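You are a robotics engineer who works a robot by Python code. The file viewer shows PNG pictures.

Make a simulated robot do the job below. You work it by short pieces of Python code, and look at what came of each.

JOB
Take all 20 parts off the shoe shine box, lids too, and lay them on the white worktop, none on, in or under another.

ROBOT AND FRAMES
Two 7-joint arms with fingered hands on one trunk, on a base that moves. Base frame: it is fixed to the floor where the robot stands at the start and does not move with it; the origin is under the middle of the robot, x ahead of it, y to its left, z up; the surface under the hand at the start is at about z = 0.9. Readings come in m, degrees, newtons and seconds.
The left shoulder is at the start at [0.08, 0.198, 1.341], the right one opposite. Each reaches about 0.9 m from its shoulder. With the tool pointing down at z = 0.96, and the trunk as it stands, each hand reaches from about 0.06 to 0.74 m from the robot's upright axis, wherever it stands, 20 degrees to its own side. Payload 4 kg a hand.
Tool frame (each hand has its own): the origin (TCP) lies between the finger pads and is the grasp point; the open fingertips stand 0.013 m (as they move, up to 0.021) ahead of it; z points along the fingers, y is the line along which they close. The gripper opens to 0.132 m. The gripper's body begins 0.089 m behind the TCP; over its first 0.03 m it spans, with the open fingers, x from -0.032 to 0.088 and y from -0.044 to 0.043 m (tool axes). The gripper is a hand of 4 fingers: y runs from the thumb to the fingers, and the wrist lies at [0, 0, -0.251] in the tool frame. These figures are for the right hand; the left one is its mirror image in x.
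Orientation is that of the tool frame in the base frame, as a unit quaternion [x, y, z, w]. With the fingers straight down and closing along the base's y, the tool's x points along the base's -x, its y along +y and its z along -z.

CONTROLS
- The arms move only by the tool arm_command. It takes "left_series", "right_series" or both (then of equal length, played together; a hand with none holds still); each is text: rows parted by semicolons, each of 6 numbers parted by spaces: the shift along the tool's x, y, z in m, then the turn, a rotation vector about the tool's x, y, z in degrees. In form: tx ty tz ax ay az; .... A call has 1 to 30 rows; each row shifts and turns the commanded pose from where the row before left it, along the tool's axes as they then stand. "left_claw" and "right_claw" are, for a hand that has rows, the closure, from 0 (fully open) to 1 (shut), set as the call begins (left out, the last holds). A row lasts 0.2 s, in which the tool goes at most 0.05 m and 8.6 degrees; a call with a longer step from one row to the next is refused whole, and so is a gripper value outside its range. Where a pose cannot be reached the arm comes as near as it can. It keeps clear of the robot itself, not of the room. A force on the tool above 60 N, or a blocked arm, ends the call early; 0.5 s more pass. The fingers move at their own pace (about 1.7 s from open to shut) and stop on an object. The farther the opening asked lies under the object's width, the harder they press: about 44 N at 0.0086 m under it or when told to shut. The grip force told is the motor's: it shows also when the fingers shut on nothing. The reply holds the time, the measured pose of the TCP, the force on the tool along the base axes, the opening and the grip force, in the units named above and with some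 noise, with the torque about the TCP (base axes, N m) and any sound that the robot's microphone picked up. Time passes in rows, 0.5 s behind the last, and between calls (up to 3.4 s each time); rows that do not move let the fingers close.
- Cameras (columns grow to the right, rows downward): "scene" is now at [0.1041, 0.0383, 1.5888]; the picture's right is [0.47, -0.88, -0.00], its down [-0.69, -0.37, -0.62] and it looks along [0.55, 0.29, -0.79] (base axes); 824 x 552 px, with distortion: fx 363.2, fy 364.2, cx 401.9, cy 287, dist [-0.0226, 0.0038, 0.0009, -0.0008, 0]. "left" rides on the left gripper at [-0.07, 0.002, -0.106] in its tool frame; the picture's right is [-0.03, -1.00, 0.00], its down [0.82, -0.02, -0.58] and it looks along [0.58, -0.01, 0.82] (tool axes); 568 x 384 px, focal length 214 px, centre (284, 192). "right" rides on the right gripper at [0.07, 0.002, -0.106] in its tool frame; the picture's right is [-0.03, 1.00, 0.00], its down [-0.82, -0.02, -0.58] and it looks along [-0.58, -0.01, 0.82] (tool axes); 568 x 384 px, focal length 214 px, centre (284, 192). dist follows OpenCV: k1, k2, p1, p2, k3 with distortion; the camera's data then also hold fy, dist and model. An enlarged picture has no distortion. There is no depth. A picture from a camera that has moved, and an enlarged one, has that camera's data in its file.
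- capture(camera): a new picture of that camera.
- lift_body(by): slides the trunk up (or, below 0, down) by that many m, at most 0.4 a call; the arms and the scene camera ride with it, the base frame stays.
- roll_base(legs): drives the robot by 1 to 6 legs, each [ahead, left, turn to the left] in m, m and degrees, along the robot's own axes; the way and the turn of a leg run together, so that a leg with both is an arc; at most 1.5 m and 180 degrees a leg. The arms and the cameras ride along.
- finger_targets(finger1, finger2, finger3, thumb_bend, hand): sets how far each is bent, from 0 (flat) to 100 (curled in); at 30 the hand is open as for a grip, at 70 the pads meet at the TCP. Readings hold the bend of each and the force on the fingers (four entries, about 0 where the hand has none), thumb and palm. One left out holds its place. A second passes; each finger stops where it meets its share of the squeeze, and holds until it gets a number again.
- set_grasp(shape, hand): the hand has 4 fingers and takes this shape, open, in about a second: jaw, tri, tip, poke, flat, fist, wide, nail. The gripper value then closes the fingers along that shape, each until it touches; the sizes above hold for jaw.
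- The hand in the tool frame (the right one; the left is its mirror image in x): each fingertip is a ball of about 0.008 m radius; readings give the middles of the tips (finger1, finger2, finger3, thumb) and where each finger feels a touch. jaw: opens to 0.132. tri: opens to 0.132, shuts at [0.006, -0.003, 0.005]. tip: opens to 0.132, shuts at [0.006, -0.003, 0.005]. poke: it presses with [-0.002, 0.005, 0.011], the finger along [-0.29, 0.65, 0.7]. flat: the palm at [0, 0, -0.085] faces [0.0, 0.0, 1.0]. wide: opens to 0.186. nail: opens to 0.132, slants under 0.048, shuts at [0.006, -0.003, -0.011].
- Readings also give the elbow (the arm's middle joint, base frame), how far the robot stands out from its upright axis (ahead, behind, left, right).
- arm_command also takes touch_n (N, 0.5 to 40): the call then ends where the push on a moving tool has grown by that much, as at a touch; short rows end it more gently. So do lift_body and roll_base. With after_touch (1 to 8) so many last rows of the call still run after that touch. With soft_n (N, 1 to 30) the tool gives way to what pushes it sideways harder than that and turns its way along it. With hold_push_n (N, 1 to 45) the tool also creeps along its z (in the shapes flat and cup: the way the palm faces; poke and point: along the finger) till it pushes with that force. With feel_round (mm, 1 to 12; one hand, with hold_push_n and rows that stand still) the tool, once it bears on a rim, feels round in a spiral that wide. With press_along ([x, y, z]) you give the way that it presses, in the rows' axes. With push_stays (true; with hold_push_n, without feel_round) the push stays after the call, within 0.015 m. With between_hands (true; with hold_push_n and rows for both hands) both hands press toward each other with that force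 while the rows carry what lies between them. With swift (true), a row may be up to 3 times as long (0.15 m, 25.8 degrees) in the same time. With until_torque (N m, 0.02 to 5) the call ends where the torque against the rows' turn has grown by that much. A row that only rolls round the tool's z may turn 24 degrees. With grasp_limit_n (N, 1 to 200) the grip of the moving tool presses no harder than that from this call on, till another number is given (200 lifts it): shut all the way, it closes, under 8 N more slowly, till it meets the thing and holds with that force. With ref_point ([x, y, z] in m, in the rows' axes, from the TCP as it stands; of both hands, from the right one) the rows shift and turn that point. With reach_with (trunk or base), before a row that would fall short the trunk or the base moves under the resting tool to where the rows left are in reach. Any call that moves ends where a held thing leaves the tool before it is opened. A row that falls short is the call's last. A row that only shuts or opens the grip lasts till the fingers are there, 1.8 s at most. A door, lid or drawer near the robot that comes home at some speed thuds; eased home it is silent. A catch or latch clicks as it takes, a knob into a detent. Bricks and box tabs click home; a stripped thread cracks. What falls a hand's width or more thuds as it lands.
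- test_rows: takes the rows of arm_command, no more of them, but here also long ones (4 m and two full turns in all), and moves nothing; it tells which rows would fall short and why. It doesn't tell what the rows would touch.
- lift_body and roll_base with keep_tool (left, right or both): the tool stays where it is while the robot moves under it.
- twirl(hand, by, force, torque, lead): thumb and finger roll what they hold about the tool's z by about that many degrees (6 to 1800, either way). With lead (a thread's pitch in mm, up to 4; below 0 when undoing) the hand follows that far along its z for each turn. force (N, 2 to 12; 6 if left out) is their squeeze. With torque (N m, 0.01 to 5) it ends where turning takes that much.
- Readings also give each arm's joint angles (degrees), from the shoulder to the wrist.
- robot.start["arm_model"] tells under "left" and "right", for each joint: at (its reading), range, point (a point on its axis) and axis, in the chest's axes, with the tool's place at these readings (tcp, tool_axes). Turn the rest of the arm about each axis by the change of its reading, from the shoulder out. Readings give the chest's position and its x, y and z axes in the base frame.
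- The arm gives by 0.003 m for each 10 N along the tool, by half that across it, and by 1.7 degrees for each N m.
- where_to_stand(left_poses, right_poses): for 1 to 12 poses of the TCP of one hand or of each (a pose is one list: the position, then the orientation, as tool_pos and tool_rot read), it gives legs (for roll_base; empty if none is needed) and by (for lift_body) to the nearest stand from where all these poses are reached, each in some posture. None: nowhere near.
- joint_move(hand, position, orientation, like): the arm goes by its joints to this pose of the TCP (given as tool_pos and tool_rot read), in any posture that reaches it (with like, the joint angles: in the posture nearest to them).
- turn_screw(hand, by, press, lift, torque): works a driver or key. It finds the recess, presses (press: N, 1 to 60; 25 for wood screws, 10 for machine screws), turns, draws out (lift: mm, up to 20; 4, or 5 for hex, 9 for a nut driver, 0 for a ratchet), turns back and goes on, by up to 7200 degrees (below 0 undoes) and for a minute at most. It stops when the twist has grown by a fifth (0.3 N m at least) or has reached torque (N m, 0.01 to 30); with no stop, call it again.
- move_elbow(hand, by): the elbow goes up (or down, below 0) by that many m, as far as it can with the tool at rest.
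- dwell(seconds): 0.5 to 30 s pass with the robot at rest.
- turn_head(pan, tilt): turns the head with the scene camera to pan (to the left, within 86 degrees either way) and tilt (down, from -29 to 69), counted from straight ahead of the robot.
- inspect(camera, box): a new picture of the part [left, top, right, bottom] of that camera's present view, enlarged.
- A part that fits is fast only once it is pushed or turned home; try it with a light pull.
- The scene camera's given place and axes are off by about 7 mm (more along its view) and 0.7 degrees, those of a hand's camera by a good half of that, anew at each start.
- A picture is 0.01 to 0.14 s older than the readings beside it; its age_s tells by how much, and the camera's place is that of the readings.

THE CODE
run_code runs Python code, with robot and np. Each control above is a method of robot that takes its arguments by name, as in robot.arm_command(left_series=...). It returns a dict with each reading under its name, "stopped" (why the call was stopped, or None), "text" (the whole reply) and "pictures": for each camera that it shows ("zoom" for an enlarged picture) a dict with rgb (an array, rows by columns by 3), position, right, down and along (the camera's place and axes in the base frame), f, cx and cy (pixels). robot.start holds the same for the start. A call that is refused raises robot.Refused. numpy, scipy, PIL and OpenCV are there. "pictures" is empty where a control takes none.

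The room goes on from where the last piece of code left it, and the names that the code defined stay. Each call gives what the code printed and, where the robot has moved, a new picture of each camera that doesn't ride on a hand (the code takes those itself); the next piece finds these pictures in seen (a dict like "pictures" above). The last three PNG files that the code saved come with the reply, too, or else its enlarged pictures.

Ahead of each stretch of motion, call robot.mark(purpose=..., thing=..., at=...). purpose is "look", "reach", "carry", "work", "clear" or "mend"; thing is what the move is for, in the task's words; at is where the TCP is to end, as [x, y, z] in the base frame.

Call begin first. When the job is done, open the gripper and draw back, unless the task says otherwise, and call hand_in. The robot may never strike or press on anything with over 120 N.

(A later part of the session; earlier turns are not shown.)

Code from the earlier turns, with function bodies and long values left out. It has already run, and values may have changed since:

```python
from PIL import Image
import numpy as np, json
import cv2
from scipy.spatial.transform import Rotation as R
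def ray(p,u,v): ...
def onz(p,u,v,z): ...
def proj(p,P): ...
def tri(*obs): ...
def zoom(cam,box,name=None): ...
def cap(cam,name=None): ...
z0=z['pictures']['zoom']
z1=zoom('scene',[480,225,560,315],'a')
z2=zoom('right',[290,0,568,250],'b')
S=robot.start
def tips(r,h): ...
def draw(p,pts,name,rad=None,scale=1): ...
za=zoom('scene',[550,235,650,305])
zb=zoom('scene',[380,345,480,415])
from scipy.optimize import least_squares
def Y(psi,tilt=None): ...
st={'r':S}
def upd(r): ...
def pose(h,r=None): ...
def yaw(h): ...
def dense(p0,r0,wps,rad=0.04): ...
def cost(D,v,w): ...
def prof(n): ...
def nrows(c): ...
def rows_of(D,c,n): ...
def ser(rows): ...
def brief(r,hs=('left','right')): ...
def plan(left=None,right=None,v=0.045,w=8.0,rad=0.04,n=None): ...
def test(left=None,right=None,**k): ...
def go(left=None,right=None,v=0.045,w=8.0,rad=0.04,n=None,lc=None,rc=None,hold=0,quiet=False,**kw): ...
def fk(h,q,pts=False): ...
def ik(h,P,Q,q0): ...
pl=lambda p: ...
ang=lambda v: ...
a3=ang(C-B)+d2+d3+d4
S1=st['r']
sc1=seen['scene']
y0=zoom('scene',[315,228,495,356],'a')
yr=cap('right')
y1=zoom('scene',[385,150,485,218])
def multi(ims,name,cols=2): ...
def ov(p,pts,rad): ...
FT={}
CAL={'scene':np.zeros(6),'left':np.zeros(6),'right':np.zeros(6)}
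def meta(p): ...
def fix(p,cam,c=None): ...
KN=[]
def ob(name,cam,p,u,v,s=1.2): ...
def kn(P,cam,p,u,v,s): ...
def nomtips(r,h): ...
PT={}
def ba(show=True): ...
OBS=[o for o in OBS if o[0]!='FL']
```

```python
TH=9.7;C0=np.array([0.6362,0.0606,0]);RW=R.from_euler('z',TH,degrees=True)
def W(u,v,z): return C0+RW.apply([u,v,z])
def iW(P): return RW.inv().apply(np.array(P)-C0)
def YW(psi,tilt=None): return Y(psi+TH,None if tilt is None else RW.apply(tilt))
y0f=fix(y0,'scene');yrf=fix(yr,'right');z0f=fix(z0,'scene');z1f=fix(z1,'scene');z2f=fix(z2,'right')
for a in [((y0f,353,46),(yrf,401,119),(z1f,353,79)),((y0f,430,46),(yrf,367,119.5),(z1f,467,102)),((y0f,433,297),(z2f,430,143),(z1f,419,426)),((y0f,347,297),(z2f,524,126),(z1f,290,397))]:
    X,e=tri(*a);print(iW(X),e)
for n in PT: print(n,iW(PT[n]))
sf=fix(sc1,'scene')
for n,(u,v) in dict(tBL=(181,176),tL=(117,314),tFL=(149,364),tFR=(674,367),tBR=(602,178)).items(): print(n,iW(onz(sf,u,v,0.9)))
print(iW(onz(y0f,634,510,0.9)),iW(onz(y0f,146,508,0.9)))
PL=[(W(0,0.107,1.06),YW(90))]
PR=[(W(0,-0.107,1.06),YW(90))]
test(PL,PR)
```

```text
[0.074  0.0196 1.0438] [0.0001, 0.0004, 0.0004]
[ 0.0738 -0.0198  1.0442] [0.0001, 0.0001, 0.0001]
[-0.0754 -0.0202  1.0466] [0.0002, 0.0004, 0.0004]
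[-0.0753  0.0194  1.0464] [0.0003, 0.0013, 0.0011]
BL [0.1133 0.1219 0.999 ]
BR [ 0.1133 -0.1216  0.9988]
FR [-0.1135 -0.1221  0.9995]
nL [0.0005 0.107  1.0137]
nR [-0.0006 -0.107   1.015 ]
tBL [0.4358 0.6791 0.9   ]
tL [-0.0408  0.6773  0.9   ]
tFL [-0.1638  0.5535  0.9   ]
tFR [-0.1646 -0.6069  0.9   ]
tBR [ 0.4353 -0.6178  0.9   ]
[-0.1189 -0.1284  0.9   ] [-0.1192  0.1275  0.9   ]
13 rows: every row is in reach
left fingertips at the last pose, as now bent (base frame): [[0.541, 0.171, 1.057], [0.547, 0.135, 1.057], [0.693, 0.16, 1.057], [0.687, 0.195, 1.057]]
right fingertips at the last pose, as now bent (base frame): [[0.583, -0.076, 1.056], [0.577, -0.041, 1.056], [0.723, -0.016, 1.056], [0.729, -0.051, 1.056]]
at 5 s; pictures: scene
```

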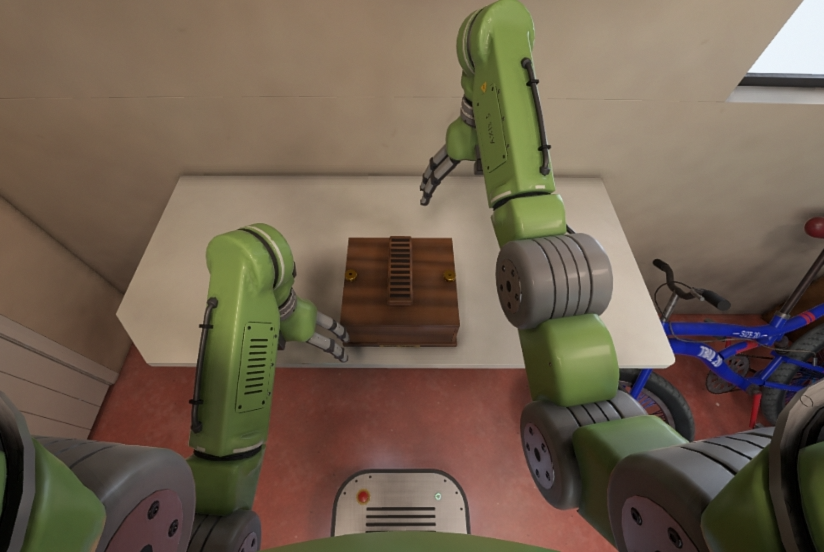

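```python
robot.mark(purpose='reach',thing='thumb nuts of the lid',at=list(W(0,-0.107,1.06)))
upd(robot.set_grasp(shape='tip',hand='right'));r=upd(robot.set_grasp(shape='tip',hand='left'))
print(r['right_fingertips'],r['left_fingertips'])
# pinch point: right (0.006,-0.003), left (-0.006,-0.003) in the tool frame
def pinch(h): return np.array([0.006 if h=='right' else -0.006,-0.003,0.0])
def tcp_for(h,P,Q,off=None): return np.array(P)-Q.apply(pinch(h) if off is None else off)
Q=YW(90)
r=go([(tcp_for('left',W(0,0.107,1.06),Q),Q)],[(tcp_for('right',W(0,-0.107,1.06),Q),Q)],lc=0.62,rc=0.62)
print(r['right_fingertips'],r['left_fingertips'],r['right_bend'])
S2=r
pl2=cap('left');pr2=cap('right')
draw(fix(pl2,'left'),[PT['nL'],PT['nR'],*tips(r,'left')],'a',0.008,2)
draw(fix(pr2,'right'),[PT['nL'],PT['nR'],*tips(r,'right')],'b',0.008,2)
```

```text
[[0.018, 0.0745, 0.0054], [-0.0181, 0.0742, 0.0052], [-0.0183, -0.0738, 0.0054], [0.0178, -0.0742, 0.0054]] [[-0.0178, 0.0749, 0.0046], [0.0185, 0.0739, 0.0056], [0.0177, -0.0738, 0.005], [-0.0176, -0.0737, 0.0055]]
t 10.4 stopped: None
  left [0.6161 0.1601 1.0578] yaw 99.5 z [-0.     0.003 -1.   ] F [0.2, 0.4, -0.7] M [0.03, 0.0, -0.01] w 0.0485 gf 0.1 ff [0.0, 0.0, 0.0, 0.0, 0.0, 0.1] j [-11.7, -0.1, 65.5, 48.7, 117.0, 151.2, -51.9]
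  right [ 0.6509 -0.041   1.0591] yaw 99.7 z [-0.002  0.001 -1.   ] F [-0.1, -0.2, -0.4] M [0.0, -0.01, 0.02] w 0.0505 gf 0.0 ff [0.0, 0.1, 0.0, 0.0, 0.0, 0.0] j [-12.1, -4.9, 85.1, 25.2, 130.7, 133.7, -36.8]
  * left joints allow a turn about the tool's z of [140.0, -230.0]
  * right joints allow a turn about the tool's z of [230.0, -140.0]
[[0.017, 0.0325, 0.0051], [-0.0182, 0.0329, 0.0052], [-0.0181, -0.0332, 0.0056], [0.018, -0.0335, 0.0047]] [[-0.0175, 0.0332, 0.0059], [0.0176, 0.0338, 0.0053], [0.0184, -0.0336, 0.0059], [-0.0175, -0.0325, 0.0051]] [55.0, 55.0, 55.0, 55.0]
at 10 s; pictures: scene, a.png, b.png
```

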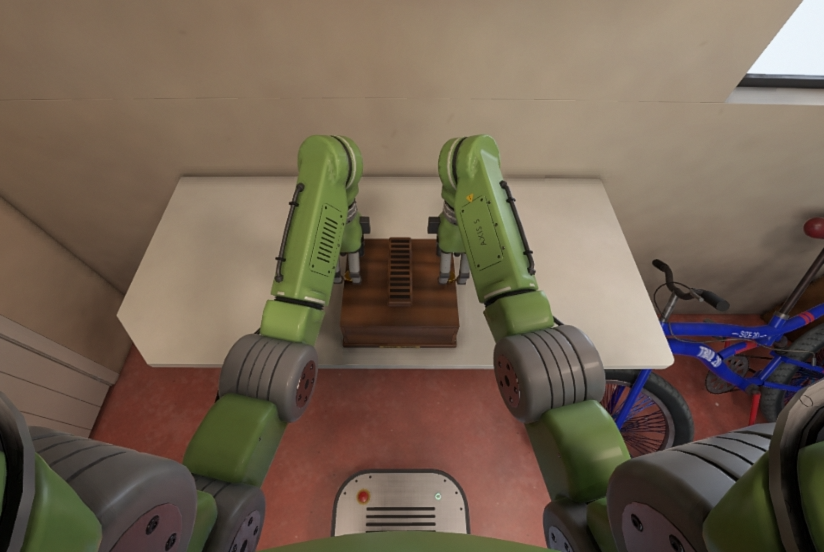

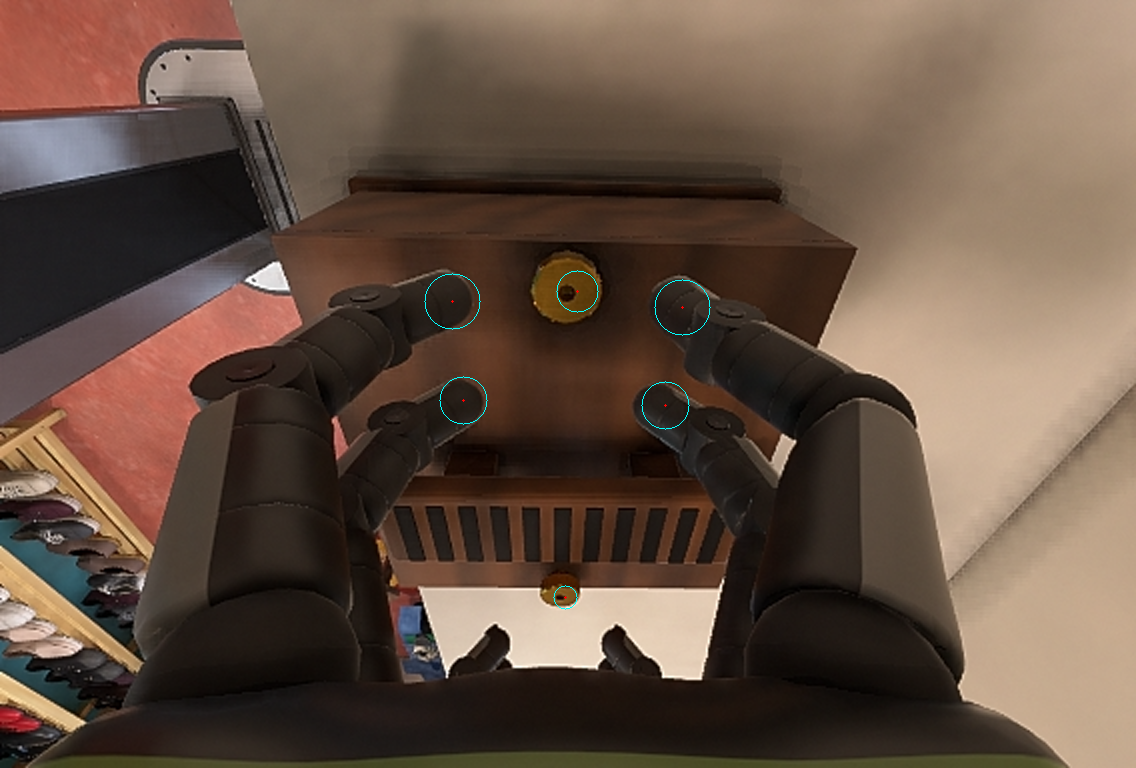

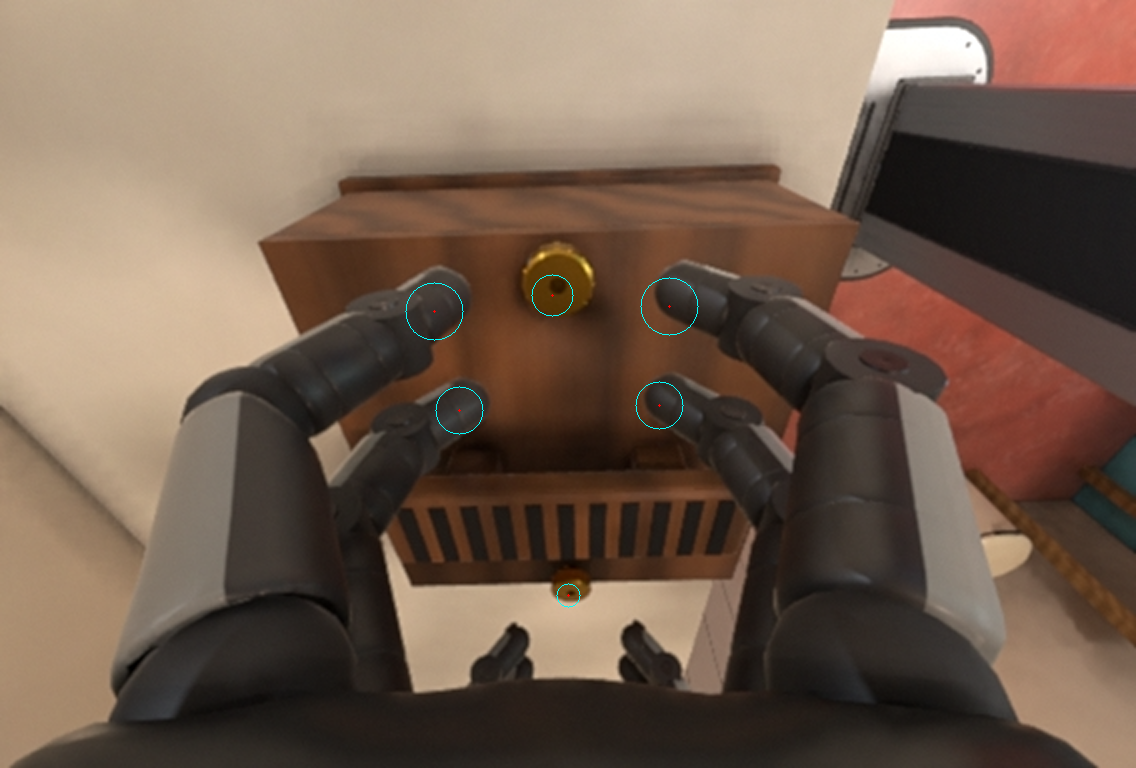

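```python
nl=zoom('left',[237,112,331,176]);nr=zoom('right',[232,109,326,173])
nl2=zoom('left',[233,262,327,326]);nr2=zoom('right',[238,260,332,324])
multi([nl['rgb'],nr['rgb'],nl2['rgb'],nr2['rgb']],'a')
c1=zoom('left',[120,75,214,139]);c2=zoom('left',[350,75,444,139]);c3=zoom('right',[115,72,209,136]);c4=zoom('right',[350,68,444,132])
multi([c1['rgb'],c2['rgb'],c3['rgb'],c4['rgb']],'b')
```

```text
at 10 s; pictures: a.png, b.png
```

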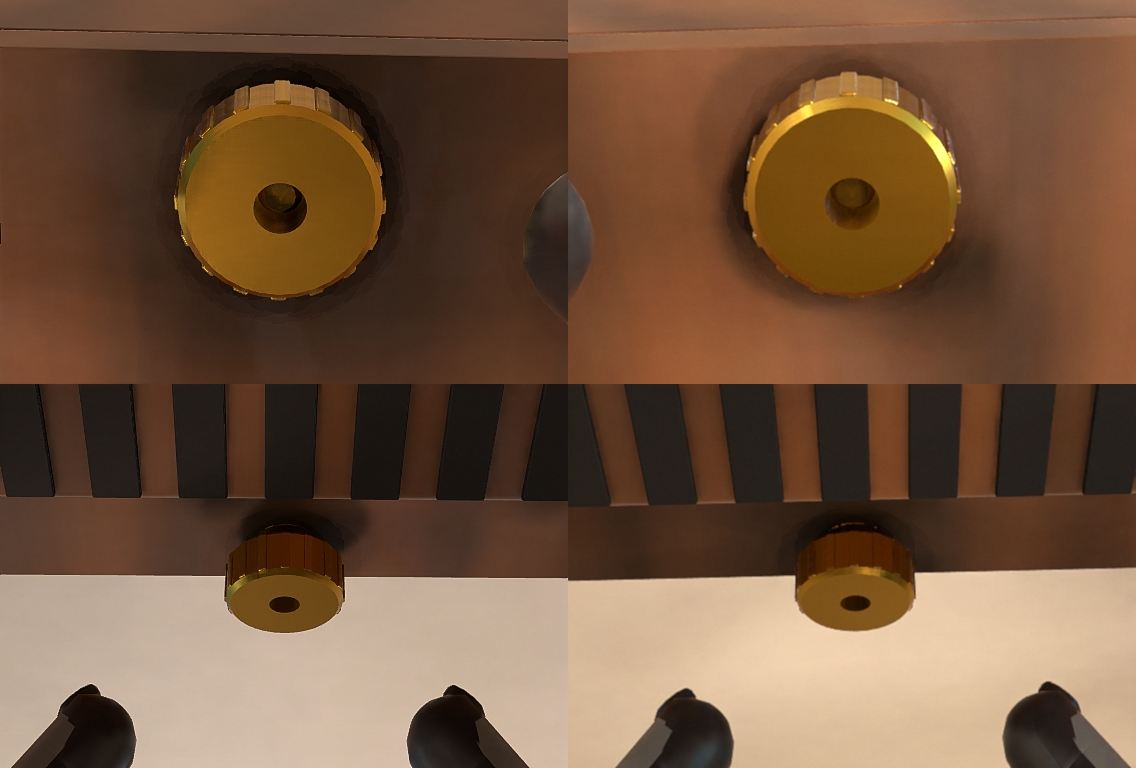

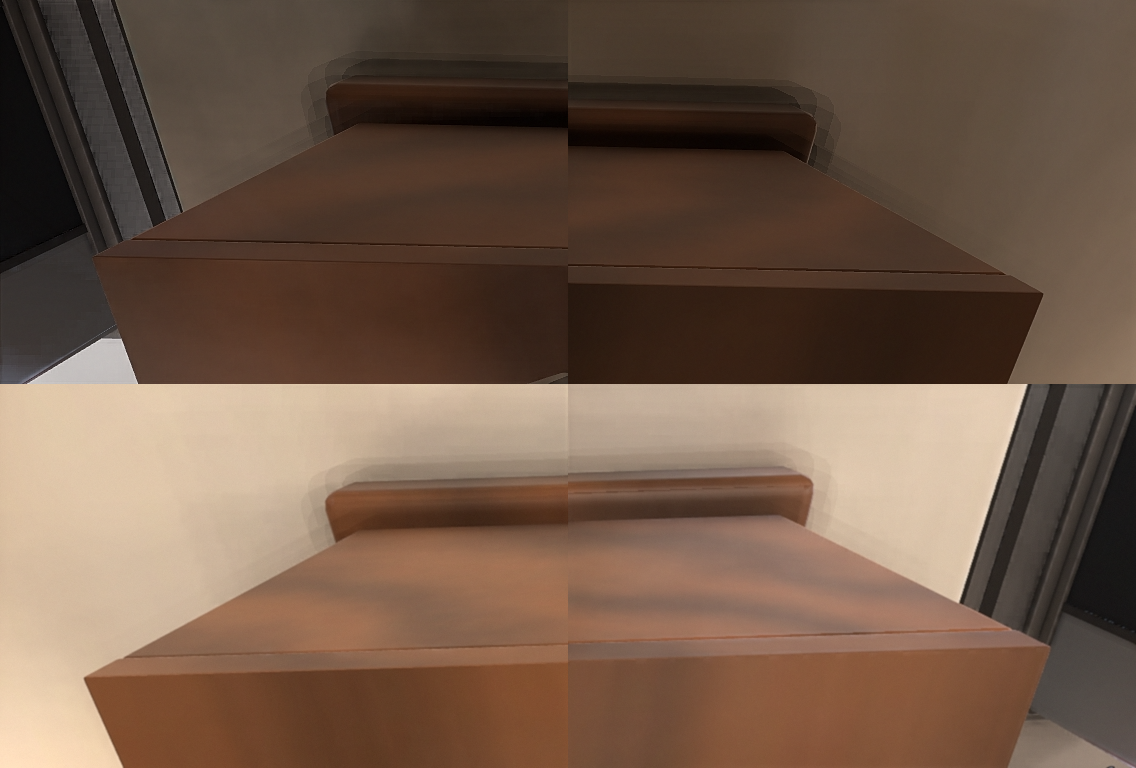

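```python
ob('nL','left',nl,280,208.5);ob('nR','right',nr,852.5-568,204);ob('nR','left',nl2,284,604.5-384);ob('nL','right',nr2,855-568,603-384)
ob('FL','left',c1,93,257);ob('BL','left',c2,1043-568,293);ob('BR','right',c3,84,678-384);ob('FR','right',c4,1049-568,646-384)
ob('FL','scene',z0,175,313)
# the other hand's fingertip balls, seen by each camera
TL=tips(S2,'left');TR=tips(S2,'right')
def nt(r,h):
    s=1 if h=='right' else -1;y=r[h+'_grip_width']/2+0.008
    y=np.abs(np.array(r[h+'_fingertips'])[:,1]).mean()
    T=np.array([[.018*s,y,.005],[-.018*s,y,.005],[-.018*s,-y,.005],[.018*s,-y,.005]])
    p,q=pose(h,r);return p+q.apply(T)
print([proj(fix(nl2,'left'),P) for P in nt(S2,'right')],[proj(fix(nr2,'right'),P) for P in nt(S2,'left')])
# lid corners share one height; the earlier estimate of the tips was rough
KN=[(P,c,p,u,v,s*1.5) for P,c,p,u,v,s in KN]
ba()
for n in PT: print(n,iW(PT[n]))
for h,zz,pts in [('left',nl,[(178,203),(383,203),(253,208),(307,208)]),('right',nr,[(746-568,200),(957-568,197)])]:
    print([iW(onz(fix(zz,h),u,v,PT['nL'][2]-0.001)) for u,v in pts])
```

```text
[array([119.5987, 443.3383]), array([107.3651, 359.6101]), array([464.0134, 362.4689]), array([447.6377, 445.6659])] [array([460.9726, 443.5604]), array([471.4135, 359.6952]), array([114.2011, 367.2905]), array([132.3208, 450.3281])]
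scene [-0.4  1.9 -4.9] [-0.31  0.34  0.26] +- [2.7 2.9 1.6]
left [3.  0.4 0.7] [0.05 0.22 0.04] +- [1.1 0.9 1. ]
right [1.1 2.4 2.8] [ 0.21 -0.12  0.24] +- [0.9 0.8 0.9]
BL [0.7267 0.1975 0.9982] [1.2 0.7 1.5]
BR [ 0.7695 -0.0426  0.9971] [1.1 0.6 1.6]
FL [0.5028 0.159  0.9981] [0.9 0.7 1.2]
FR [ 0.5438 -0.0813  0.9993] [0.6 0.5 1.1]
nL [0.6178 0.1637 1.0131] [0.6 0.6 1. ]
nR [ 0.6533 -0.0473  1.0142] [0.5 0.4 1. ]
rms 0.7353884879431636 [('BL', 'right', array([-2.1,  0.5])), ('BL', 'right', array([ 2.2, -1.5]))]
BL [0.1123 0.1197 0.9982]
BR [ 0.114  -0.1242  0.9971]
FR [-0.115  -0.1243  0.9993]
nL [-0.0007  0.1047  1.0131]
nR [-0.0013 -0.1092  1.0142]
FL [-0.115   0.1195  0.9981]
[array([-0.0141,  0.1048,  1.0121]), array([0.0118, 0.1053, 1.0121]), array([-0.0046,  0.1043,  1.0121]), array([0.0022, 0.1044, 1.0121])]
[array([ 0.0117, -0.1096,  1.0121]), array([-0.0146, -0.1091,  1.0121])]
at 10 s; pictures: none, as the robot has not moved
```

```python
C0=(PT['nL']+PT['nR'])/2*np.array([1,1,0])
NL=PT['nL'].copy();NR=PT['nR'].copy();NL[2]=NR[2]=1.0145
def at(P,z): return np.array([P[0],P[1],z])
PL=[(at(NL,1.04),YW(20)),(NL,YW(-15))]
PR=[(at(NR,1.045),YW(-10)),(at(NR,1.03),YW(-65)),(NR,YW(-95))]
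test(PL,PR,w=18,v=0.012)
```

```text
12 rows: every row is in reach
left fingertips at the last pose, as now bent (base frame): [[0.639, 0.195, 1.011], [0.603, 0.198, 1.011], [0.597, 0.132, 1.011], [0.633, 0.129, 1.012]]
right fingertips at the last pose, as now bent (base frame): [[0.683, -0.026, 1.011], [0.686, -0.062, 1.011], [0.62, -0.068, 1.01], [0.617, -0.032, 1.01]]
at 10 s; pictures: scene
```

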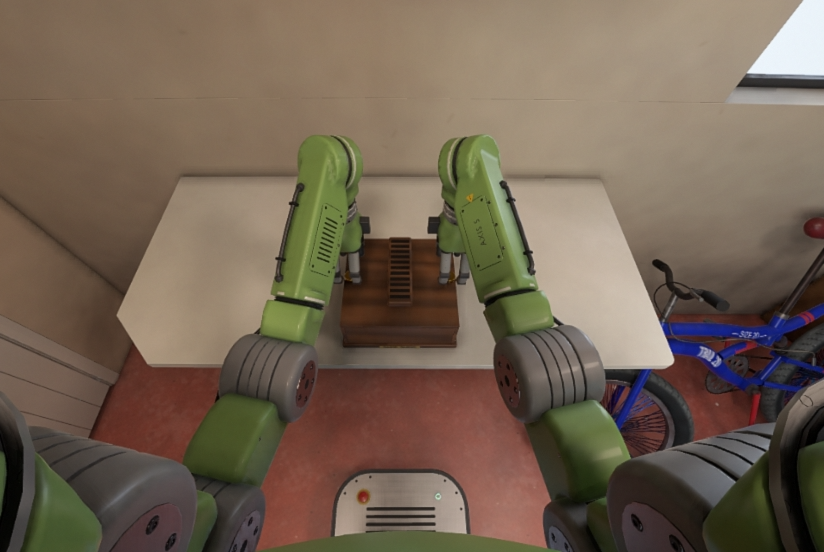

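```python
robot.mark(purpose='reach',thing='thumb nuts of the lid',at=list(NR))
r=go(PL,PR,w=18,v=0.012,lc=0.8,rc=0.8,swift=True)
S3=r
print(NL,NR)
a=zoom('left',[214,105,354,200]);b=zoom('right',[214,105,354,200])
multi([ov(fix(a,'left'),[PT['nL'],*nt(r,'left')],0.008),ov(fix(b,'right'),[PT['nR'],*nt(r,'right')],0.008)],'a')
```

```text
t 13.2 stopped: None
  left [0.6182 0.1639 1.0174] yaw -5.0 z [ 0.002  0.004 -1.   ] F [-0.6, -0.1, -0.3] M [-0.01, 0.03, -0.06] w 0.025 gf 0.2 ff [0.0, 0.0, 0.0, 0.0, 0.0, 0.1] j [-11.3, -4.1, 73.4, 34.3, 132.7, 130.3, -141.3]
  right [ 0.6523 -0.0475  1.0138] yaw -85.5 z [ 0.  0. -1.] F [-0.2, -0.2, -0.6] M [0.01, 0.01, -0.03] w 0.0255 gf 0.1 ff [0.1, 0.0, 0.1, 0.0, 0.1, 0.1] j [-11.4, 5.5, 43.2, 65.6, 116.8, 151.6, 133.9]
  * left joints allow a turn about the tool's z of [40.0, -340.0]
  * right joints allow a turn about the tool's z of [50.0, -330.0]
[0.6178 0.1637 1.0145] [ 0.6533 -0.0473  1.0145]
at 13 s; pictures: scene, t.png, a.png
```

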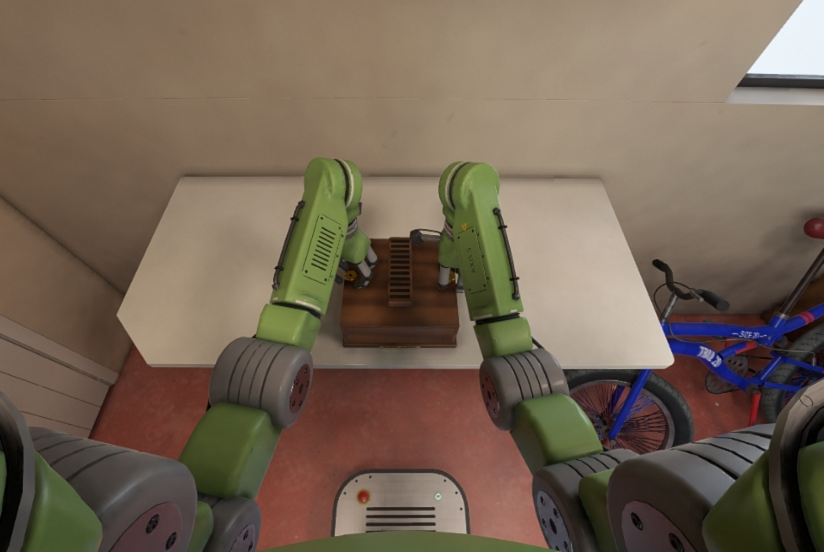

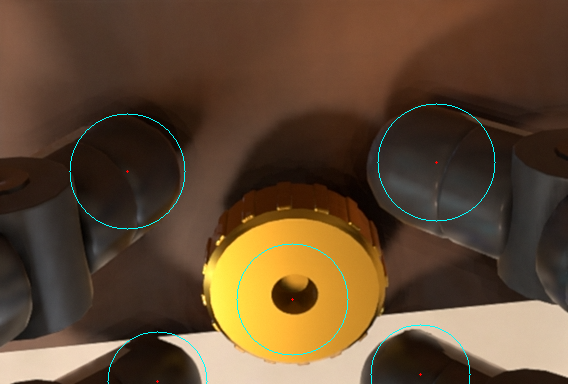

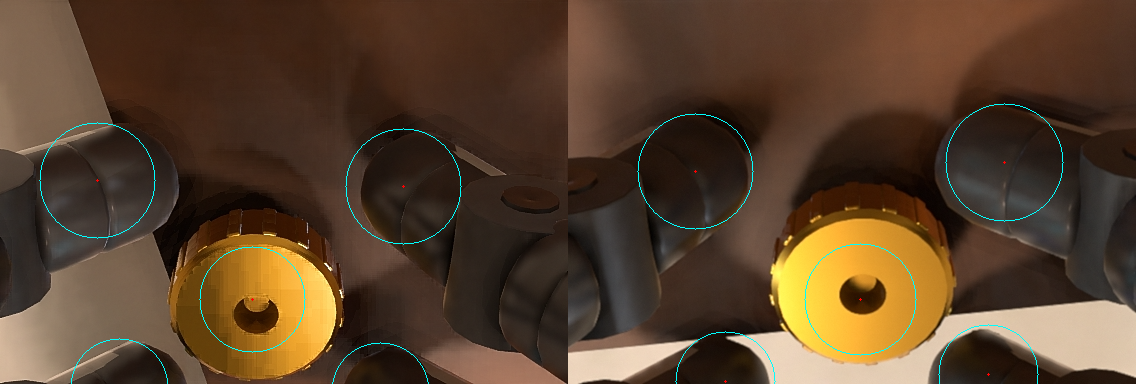

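```python
ob('nL','left',a,256,314);ob('nR','right',b,862.5-568,294.5)
ba()
a2=zoom('left',[214,120,354,225]);b2=zoom('right',[214,120,354,225])
Image.fromarray(np.hstack([ov(fix(a2,'left'),[PT['nL'],*nt(r,'left')],0.008),ov(fix(b2,'right'),[PT['nR'],*nt(r,'right')],0.008)])).save('a.png')
print(r['left_fingertips'],r['right_fingertips'])
for h,n in(('left','nL'),('right','nR')):
    p,q=pose(h);print(h,q.inv().apply(PT[n]-p))
```

```text
scene [ 0.3  2.3 -5.8] [-0.3   0.25  0.17] +- [2.6 2.9 1.5]
left [ 1.7 -0.2  0.7] [-0.03  0.46 -0.  ] +- [0.9 0.8 1. ]
right [0.5 2.7 2.3] [0.19 0.11 0.12] +- [0.6 0.7 0.8]
BL [0.7255 0.1981 0.9991] [1.1 0.6 1.5]
BR [ 0.7696 -0.042   0.9974] [1.  0.5 1.6]
FL [0.5025 0.1591 0.9981] [0.8 0.6 1.2]
FR [ 0.5436 -0.0814  0.9996] [0.5 0.4 1.1]
nL [0.6168 0.164  1.0138] [0.4 0.4 0.9]
nR [ 0.6534 -0.047   1.0143] [0.3 0.3 1. ]
rms 0.785050357544719 [('BL', 'right', array([-2.5,  0.2])), ('BL', 'right', array([ 2.4, -1.8]))]
[[-0.0182, 0.0208, 0.0053], [0.0184, 0.0216, 0.0051], [0.0173, -0.0211, 0.0047], [-0.0185, -0.0211, 0.0049]] [[0.0179, 0.0216, 0.0041], [-0.0178, 0.0215, 0.005], [-0.0183, -0.0208, 0.0058], [0.0175, -0.0204, 0.0051]]
left [ 0.0014 -0.      0.0036]
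right [ 0.0004  0.0011 -0.0005]
at 13 s; pictures: t.png, a.png
```

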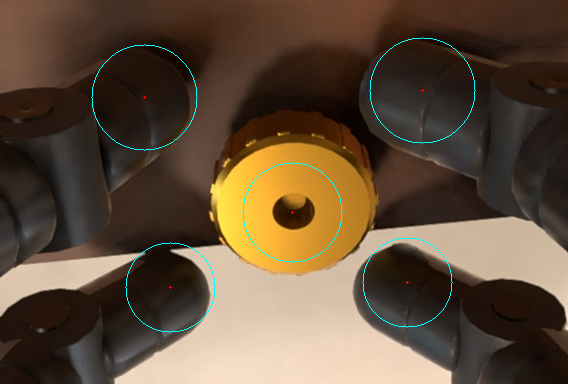

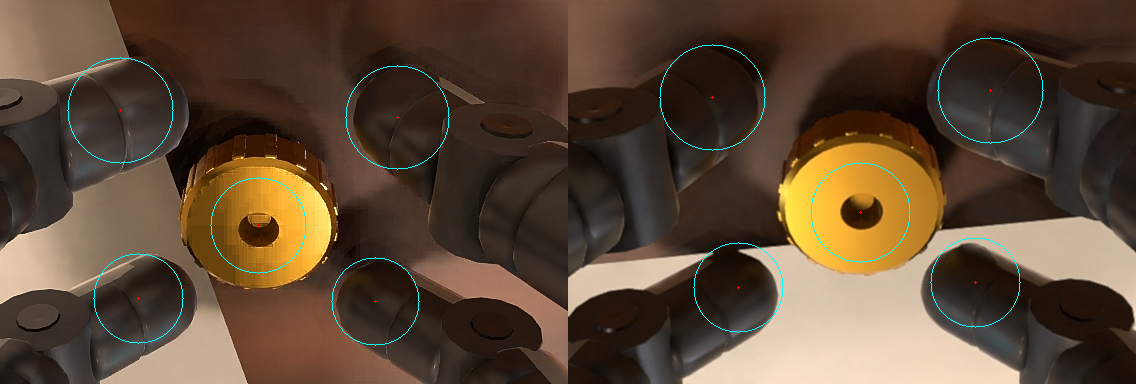

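```python
robot.mark(purpose='work',thing='unscrew the thumb nuts',at=list(NR))
Z='0 0 0 0 0 0'
def cmd(quiet=False,**k):
    r=upd(robot.arm_command(**k))
    if not quiet or r['stopped']: brief(r,[h for h in('left','right') if h+'_series' in k])
    return r
r=cmd(left_series='0.0013 0.0012 0.0033 0 0 0;'+';'.join([Z]*3),right_series='0.0003 0.0019 0 0 0 0;'+';'.join([Z]*3),left_claw=1,right_claw=1,grasp_limit_n=16)
print(r['left_fingertips'],r['right_fingertips'])
a2=zoom('left',[214,120,354,225]);b2=zoom('right',[214,120,354,225])
Image.fromarray(np.hstack([a2['rgb'],b2['rgb']])).save('a.png')
```

```text
t 14.5 stopped: None
  left [0.6165 0.1656 1.0158] yaw -4.8 z [ 0.002  0.002 -1.   ] F [-0.1, 1.0, 1.6] M [0.05, 0.0, 0.04] w 0.0 gf 16.0 ff [0.1, 0.0, 0.0, 0.0, 0.0, 0.1] j [-11.2, -4.4, 73.1, 34.7, 133.0, 129.8, -140.9]
  right [ 0.6531 -0.046   1.0164] yaw -85.4 z [ 0.001  0.001 -1.   ] F [1.1, 0.8, 0.1] M [0.05, 0.0, -0.01] w 0.0 gf 7.3 ff [0.0, 0.0, 0.0, 0.0, 0.1, 0.1] j [-11.5, 6.2, 43.0, 65.2, 116.9, 151.5, 133.8]
  * left_mean force [-0.02, 0.7, 2.01]
  * right_mean force [0.32, 0.2, -0.06]
  * left joints allow a turn about the tool's z of [40.0, -340.0]
  * right joints allow a turn about the tool's z of [50.0, -330.0]
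[[-0.0182, 0.0065, 0.0048], [0.0187, 0.0081, 0.0053], [0.0182, -0.0048, 0.0049], [-0.019, -0.0061, 0.0046]] [[0.0179, 0.0056, 0.0066], [-0.0176, 0.0059, 0.0064], [-0.0184, -0.0054, 0.006], [0.0177, -0.0077, 0.0061]]
at 14 s; pictures: scene, a.png
```

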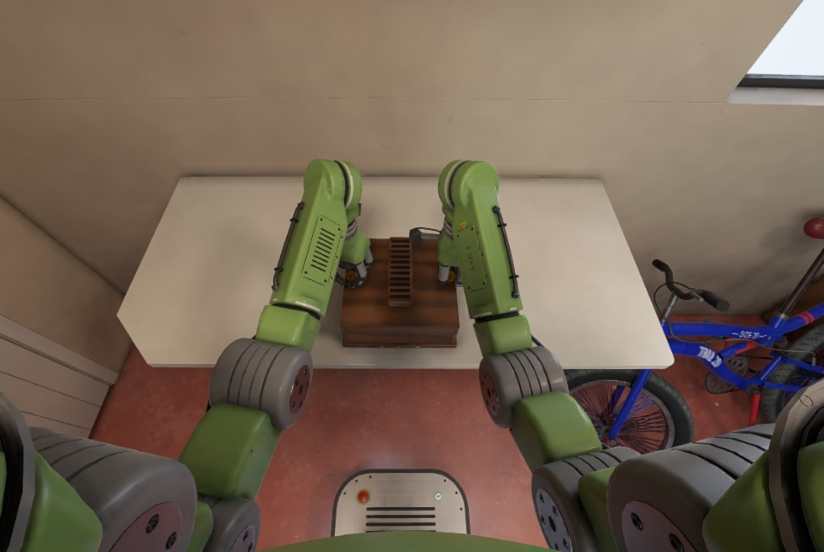

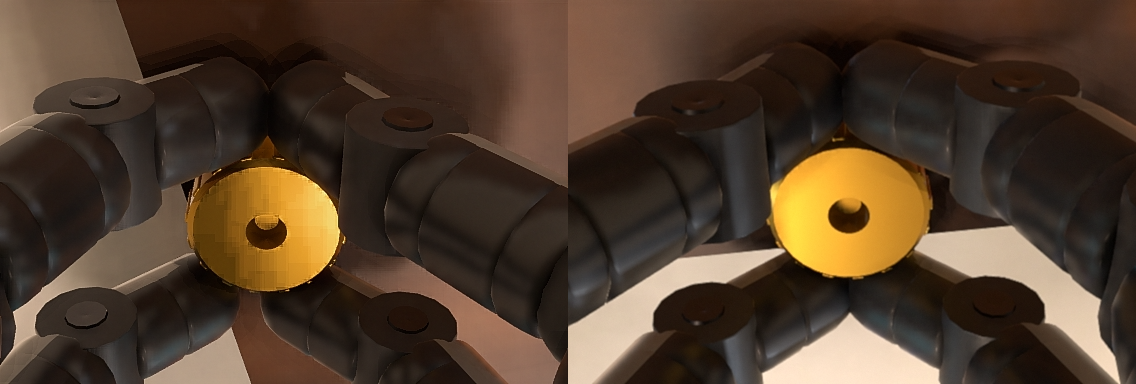

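```python
CMD={h:pose(h) for h in('left','right')}
def integ(h,rows):
    p,q=CMD[h]
    for r_ in rows:
        p=p+q.apply(r_[:3]);q=q*R.from_rotvec(np.radians(r_[3:]))
    CMD[h]=(p,q)
def sync(hs=('left','right')):
    for h in hs: CMD[h]=pose(h)
def plan(left=None,right=None,v=0.045,w=8.0,rad=0.04,n=None):
    Ds={h:dense(*CMD[h],wp,rad) for h,wp in(('left',left),('right',right)) if wp}
    cs={h:cost(D,v,w) for h,D in Ds.items()}
    n=max([nrows(c[-1]) for c in cs.values()]+[n or 1])
    return {h:rows_of(Ds[h],cs[h],n) for h in Ds},n
def brief(r,hs=('left','right')):
    print('t',r.get('time'),'stopped:',r.get('stopped'))
    for h in hs:
        p,q=pose(h,r);y=q.apply([0,1,0])
        print(' ',h,'W',iW(p),'err',((p-CMD[h][0])*1e3).round(1),'yawW %.1f'%(np.degrees(np.arctan2(-y[0],y[1]))-TH),'z',RW.inv().apply(q.apply([0,0,1])).round(3),'F',r[h+'_contact_force'],'M',r[h+'_moment'],'\n     w',r[h+'_grip_width'],'gf',r[h+'_grip_force'],'ff',r[h+'_finger forces'],'j',r[h+'_joint angles'])
    for k in r:
        if k not in S and 'allow a turn' not in k: print('  *',k,r[k])
    for l in r['text'].split('\n'):
        if l.split(':')[0] not in r: print('  >',l)
def run(rw,lc=None,rc=None,quiet=False,**kw):
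    n=max(len(x) for x in rw.values())
    rw={h:list(x)+[np.zeros(6)]*(n-len(x)) for h,x in rw.items()}
    for i in range(0,n,30):
        a={h+'_series':ser(x[i:i+30]) for h,x in rw.items()}
        if i==0:
            if lc is not None:a['left_claw']=lc
            if rc is not None:a['right_claw']=rc
        r=upd(robot.arm_command(**a,**kw))
        for h,x in rw.items(): integ(h,x[i:i+30])
        if r['stopped']: break
    if not quiet or r['stopped']: brief(r,tuple(rw))
    if r['stopped'] or 'hold_push_n' in kw or 'soft_n' in kw: sync(tuple(rw))
    return r
def go(left=None,right=None,v=0.045,w=8.0,rad=0.04,n=None,pre=0,hold=0,**kw):
    rw,n=plan(left,right,v,w,rad,n)
    return run({h:[np.zeros(6)]*pre+x+[np.zeros(6)]*hold for h,x in rw.items()},**kw)
def claw(w): return float(np.clip(1-w/0.132,0,1))
PA={'right':np.array([0.018,0,0]),'left':np.array([-0.018,0,0])}
robot.mark(purpose='mend',thing='thumb nuts: pinch between finger and thumb',at=list(NR))
NL=np.array([0.6166,0.1650,1.0145]);NR=np.array([0.6535,-0.0462,1.0145])
QL=YW(-15);QR=YW(-95)
r=go([(NL-QL.apply(PA['left']),QL)],[(NR-QR.apply(PA['right']),QR)],v=0.012,pre=2,hold=1,lc=claw(0.04),rc=claw(0.04))
a2=zoom('left',[204,85,364,193]);b2=zoom('right',[204,85,364,193])
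Image.fromarray(np.hstack([ov(fix(a2,'left'),[PT['nL'],*nt(r,'left')],0.008),ov(fix(b2,'right'),[PT['nR'],*nt(r,'right')],0.008)])).save('a.png')
```

```text
t 17.1 stopped: None
  left W [-0.0168  0.1124  1.0139] err [ 1.3 -0.5 -0.6] yawW -15.2 z [-0.003 -0.003 -1.   ] F [-0.2, 0.8, 4.4] M [-0.11, 0.08, 0.0] 
     w 0.0408 gf 0.1 ff [0.1, 0.1, 4.0, 0.1, 0.0, 0.0] j [-10.8, -9.4, 76.4, 37.0, 132.5, 131.0, -142.5]
  right W [-0.0019 -0.1236  1.0139] err [-0.5  0.2 -0.6] yawW -95.1 z [ 0.002  0.001 -1.   ] F [0.3, 0.3, 1.9] M [0.04, -0.01, -0.01] 
     w 0.0401 gf 0.0 ff [1.5, 0.0, 0.0, 0.0, 0.0, 0.1] j [-9.2, 5.0, 43.5, 65.8, 117.0, 151.4, 131.7]
  * left_touch [None, None, [0.0173, -0.0273, 0.0138], None]
  * right_touch [[0.0184, 0.0271, 0.0136], None, None, None]
at 17 s; pictures: scene, t.png, a.png
```

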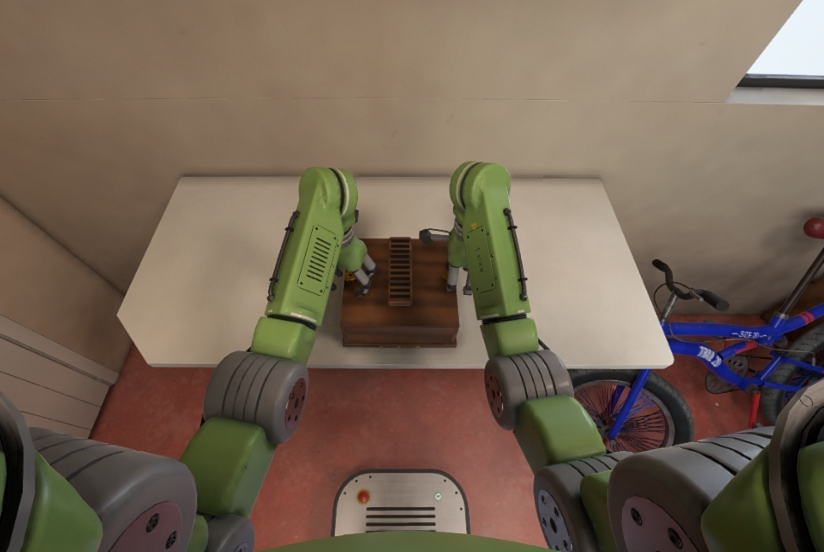

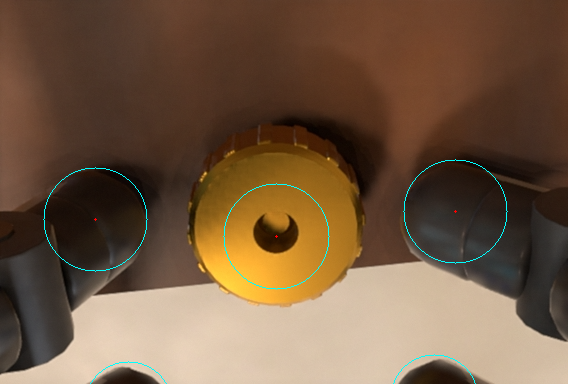

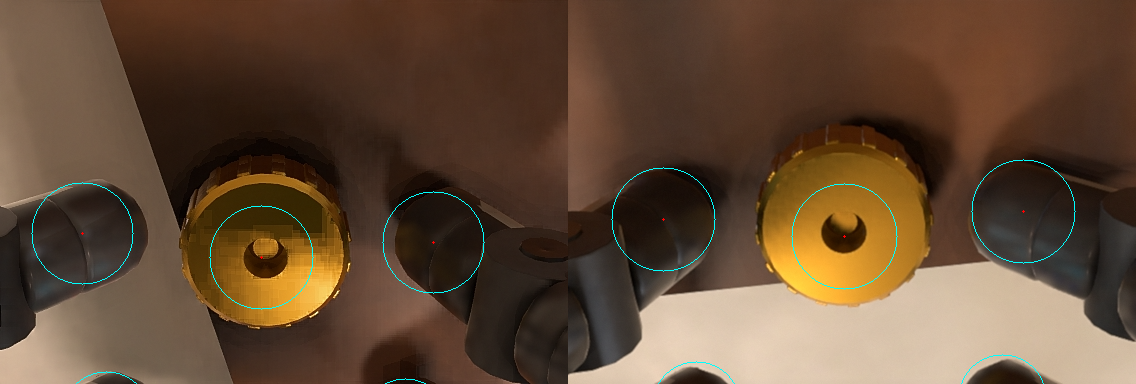

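```python
robot.mark(purpose='work',thing='unscrew the thumb nuts',at=list(NR))
def orbit(h,deg,n,rise=0.0,axis=None,ease=True):
    # turn by deg (anticlockwise seen from above) about the upright axis through the pinch point
    p,q=CMD[h];c=p+q.apply(PA[h]) if axis is None else np.array([axis[0],axis[1],p[2]])
    pf=prof(n) if ease else np.arange(n+1.);pf=pf/pf[-1]
    Ps=[];Qs=[]
    for s in pf:
        Rz=R.from_euler('z',deg*s,degrees=True);Ps.append(c+Rz.apply(p-c)+[0,0,rise*s]);Qs.append(Rz*q)
    return [np.r_[Qs[k].inv().apply(Ps[k+1]-Ps[k]),np.degrees((Qs[k].inv()*Qs[k+1]).as_rotvec())] for k in range(n)]
up=np.array([0,0,-0.0022,0,0,0]);Z6=np.zeros(6)
r=run({'left':[up+[0,0.0004,0,0,0,0],Z6,Z6],'right':[up,Z6,Z6]},lc=1,rc=1,grasp_limit_n=24)
print(r['left_fingertips'],r['right_fingertips'])
a2=zoom('left',[204,85,364,193]);b2=zoom('right',[204,85,364,193])
r=run({h:orbit(h,50,7,0.0002) for h in('left','right')})
a3=zoom('left',[204,85,364,193]);b3=zoom('right',[204,85,364,193])
multi([x['rgb'] for x in(a2,b2,a3,b3)],'a')
```

```text
t 18.3 stopped: None
  left W [-0.0175  0.1133  1.014 ] err [ 0.5 -0.1 -2.7] yawW -15.2 z [-0.003  0.003 -1.   ] F [-0.3, 0.6, 0.9] M [-0.03, 0.0, -0.02] 
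     w 0.0204 gf 0.2 ff [0.1, 0.0, 0.4, 0.1, 0.1, 0.0] j [-10.8, -9.7, 76.7, 37.1, 132.3, 131.0, -142.6]
  right W [-0.0006 -0.1239  1.016 ] err [ 0.8  0.1 -0.7] yawW -95.1 z [ 0.002  0.001 -1.   ] F [1.2, 0.7, -0.3] M [-0.02, 0.04, -0.03] 
     w 0.0174 gf 0.0 ff [0.4, 0.0, 0.0, 0.0, 0.0, 0.0] j [-9.3, 4.6, 44.1, 65.7, 116.5, 152.0, 131.3]
  * left_mean force [0.37, 0.02, 0.4]
  * left_touch [None, None, [0.0183, -0.0137, 0.014], None]
  * right_mean force [0.13, 0.19, 0.2]
  * right_touch [[0.0204, 0.0132, 0.0063], None, None, None]
[[-0.0184, 0.0194, 0.0061], [0.0182, 0.0129, 0.0046], [0.0181, -0.0144, 0.0047], [-0.019, -0.0207, 0.005]] [[0.0182, 0.0217, 0.0052], [-0.0176, 0.0107, 0.0061], [-0.018, -0.0129, 0.0046], [0.0186, -0.0208, 0.0049]]
Traceback (most recent call last):
  File "code20", line 15, in <module>
    r=run({h:orbit(h,50,7,0.0002) for h in('left','right')})
  File "code19", line 32, in run
    r=upd(robot.arm_command(**a,**kw))
          ~~~~~~~~~~~~~~~~~^^^^^^^^^^
Refused: row 2 steps farther than a row can; nothing moved
at 18 s; pictures: scene, 064_zoom.png, 065_zoom.png
```

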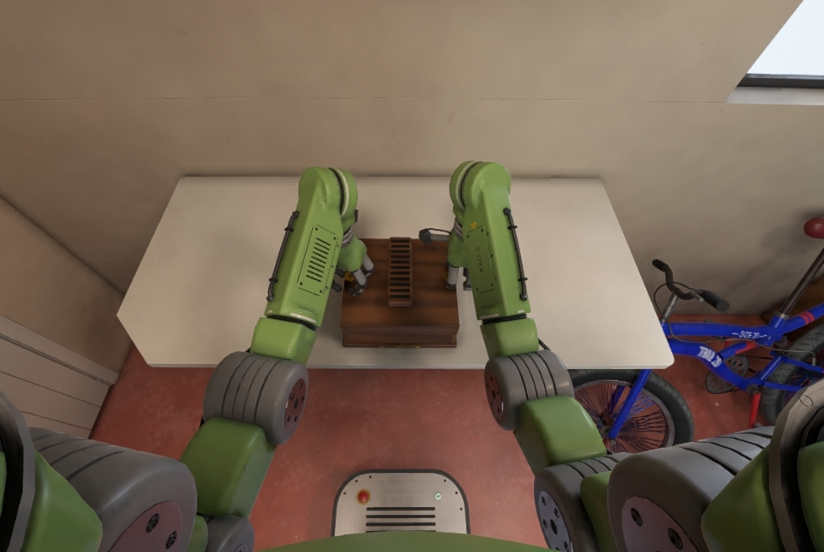

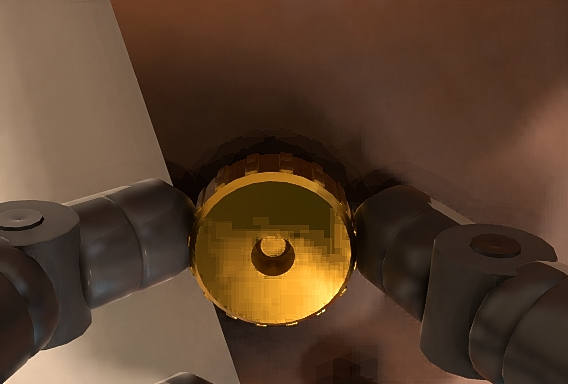

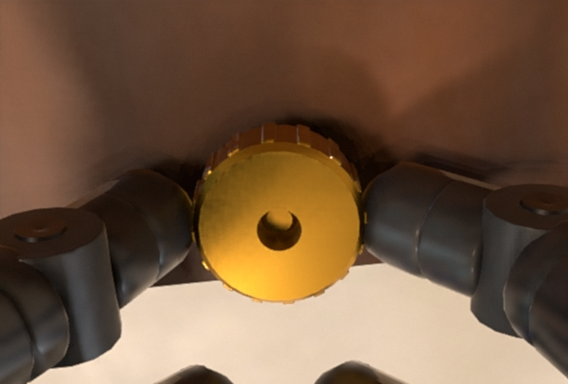

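```python
r=run({'left':[Z6,Z6],'right':[Z6,Z6]})
print(r['left_fingertips'],r['right_fingertips'],r['chest position'])
```

```text
t 19.9 stopped: None
  left W [-0.0174  0.1133  1.0135] err [ 0.6 -0.1 -3.2] yawW -15.2 z [-0.003  0.003 -1.   ] F [-0.2, 0.3, 0.0] M [0.04, 0.05, -0.02] 
     w 0.0143 gf 23.8 ff [21.7, 0.1, 0.0, 0.0, 21.5, 0.0] j [-10.8, -9.8, 76.8, 37.1, 132.2, 131.1, -142.6]
  right W [-0.0009 -0.1238  1.0159] err [ 0.5  0.1 -0.8] yawW -95.1 z [ 0.  0. -1.] F [1.6, 0.8, -3.1] M [-0.1, -0.03, -0.06] 
     w 0.0133 gf 18.0 ff [10.2, 0.0, 0.1, 0.0, 8.6, 0.0] j [-9.4, 4.4, 44.4, 65.7, 116.2, 152.2, 131.2]
  * left_mean force [-0.27, -0.04, 0.2]
  * left_touch [[-0.0177, 0.0119, 0.0045], None, None, [-0.0191, -0.0139, 0.004]]
  * right_mean force [0.51, -0.13, -0.37]
  * right_touch [[0.0201, 0.0129, 0.0052], None, None, [0.0166, -0.0125, 0.004]]
[[-0.018, 0.0158, 0.0052], [0.0177, 0.0041, 0.0041], [0.0188, -0.0051, 0.004], [-0.0191, -0.0176, 0.0036]] [[0.018, 0.0185, 0.0049], [-0.0183, 0.0038, 0.0054], [-0.0182, -0.0067, 0.004], [0.0186, -0.0166, 0.0052]] [0.1133, -0.0368, 1.4262]
at 20 s; pictures: scene
```

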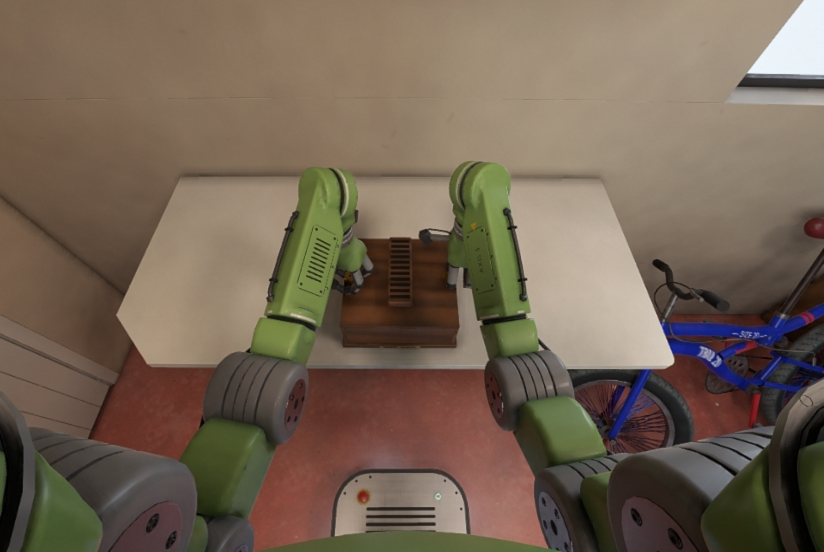

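```python
sync()
a2=zoom('left',[204,85,364,193]);b2=zoom('right',[204,85,364,193])
r=run({h:orbit(h,50,8,0.0003) for h in('left','right')})
a3=zoom('left',[204,85,364,193]);b3=zoom('right',[204,85,364,193])
multi([x['rgb'] for x in(a2,b2,a3,b3)],'a')
```

```text
t 22.0 stopped: None
  left W [-0.0151  0.0979  1.0149] err [-0.2 -0.5  1.1] yawW 34.5 z [-0.007 -0.006 -1.   ] F [-1.3, 2.1, -0.8] M [0.02, 0.04, 0.02] 
     w 0.0138 gf 24.2 ff [22.8, 0.1, 0.1, 0.1, 20.8, 0.0] j [-12.4, -6.0, 68.1, 45.1, 128.8, 136.8, -95.1]
  right W [ 0.014  -0.1198  1.0158] err [ 0.8 -1.  -0.4] yawW -44.7 z [ 0.002 -0.001 -1.   ] F [2.2, 0.1, -2.7] M [-0.06, -0.07, -0.06] 
     w 0.0129 gf 24.1 ff [20.8, 0.0, 0.0, 0.1, 19.5, 0.0] j [-9.8, 5.2, 49.5, 56.8, 122.2, 144.7, 87.4]
  * left_touch [[-0.018, 0.012, 0.0055], None, None, [-0.0184, -0.0114, 0.0041]]
  * right_touch [[0.0186, 0.0133, 0.0057], None, None, [0.0175, -0.012, 0.0049]]
at 22 s; pictures: scene, a.png
```

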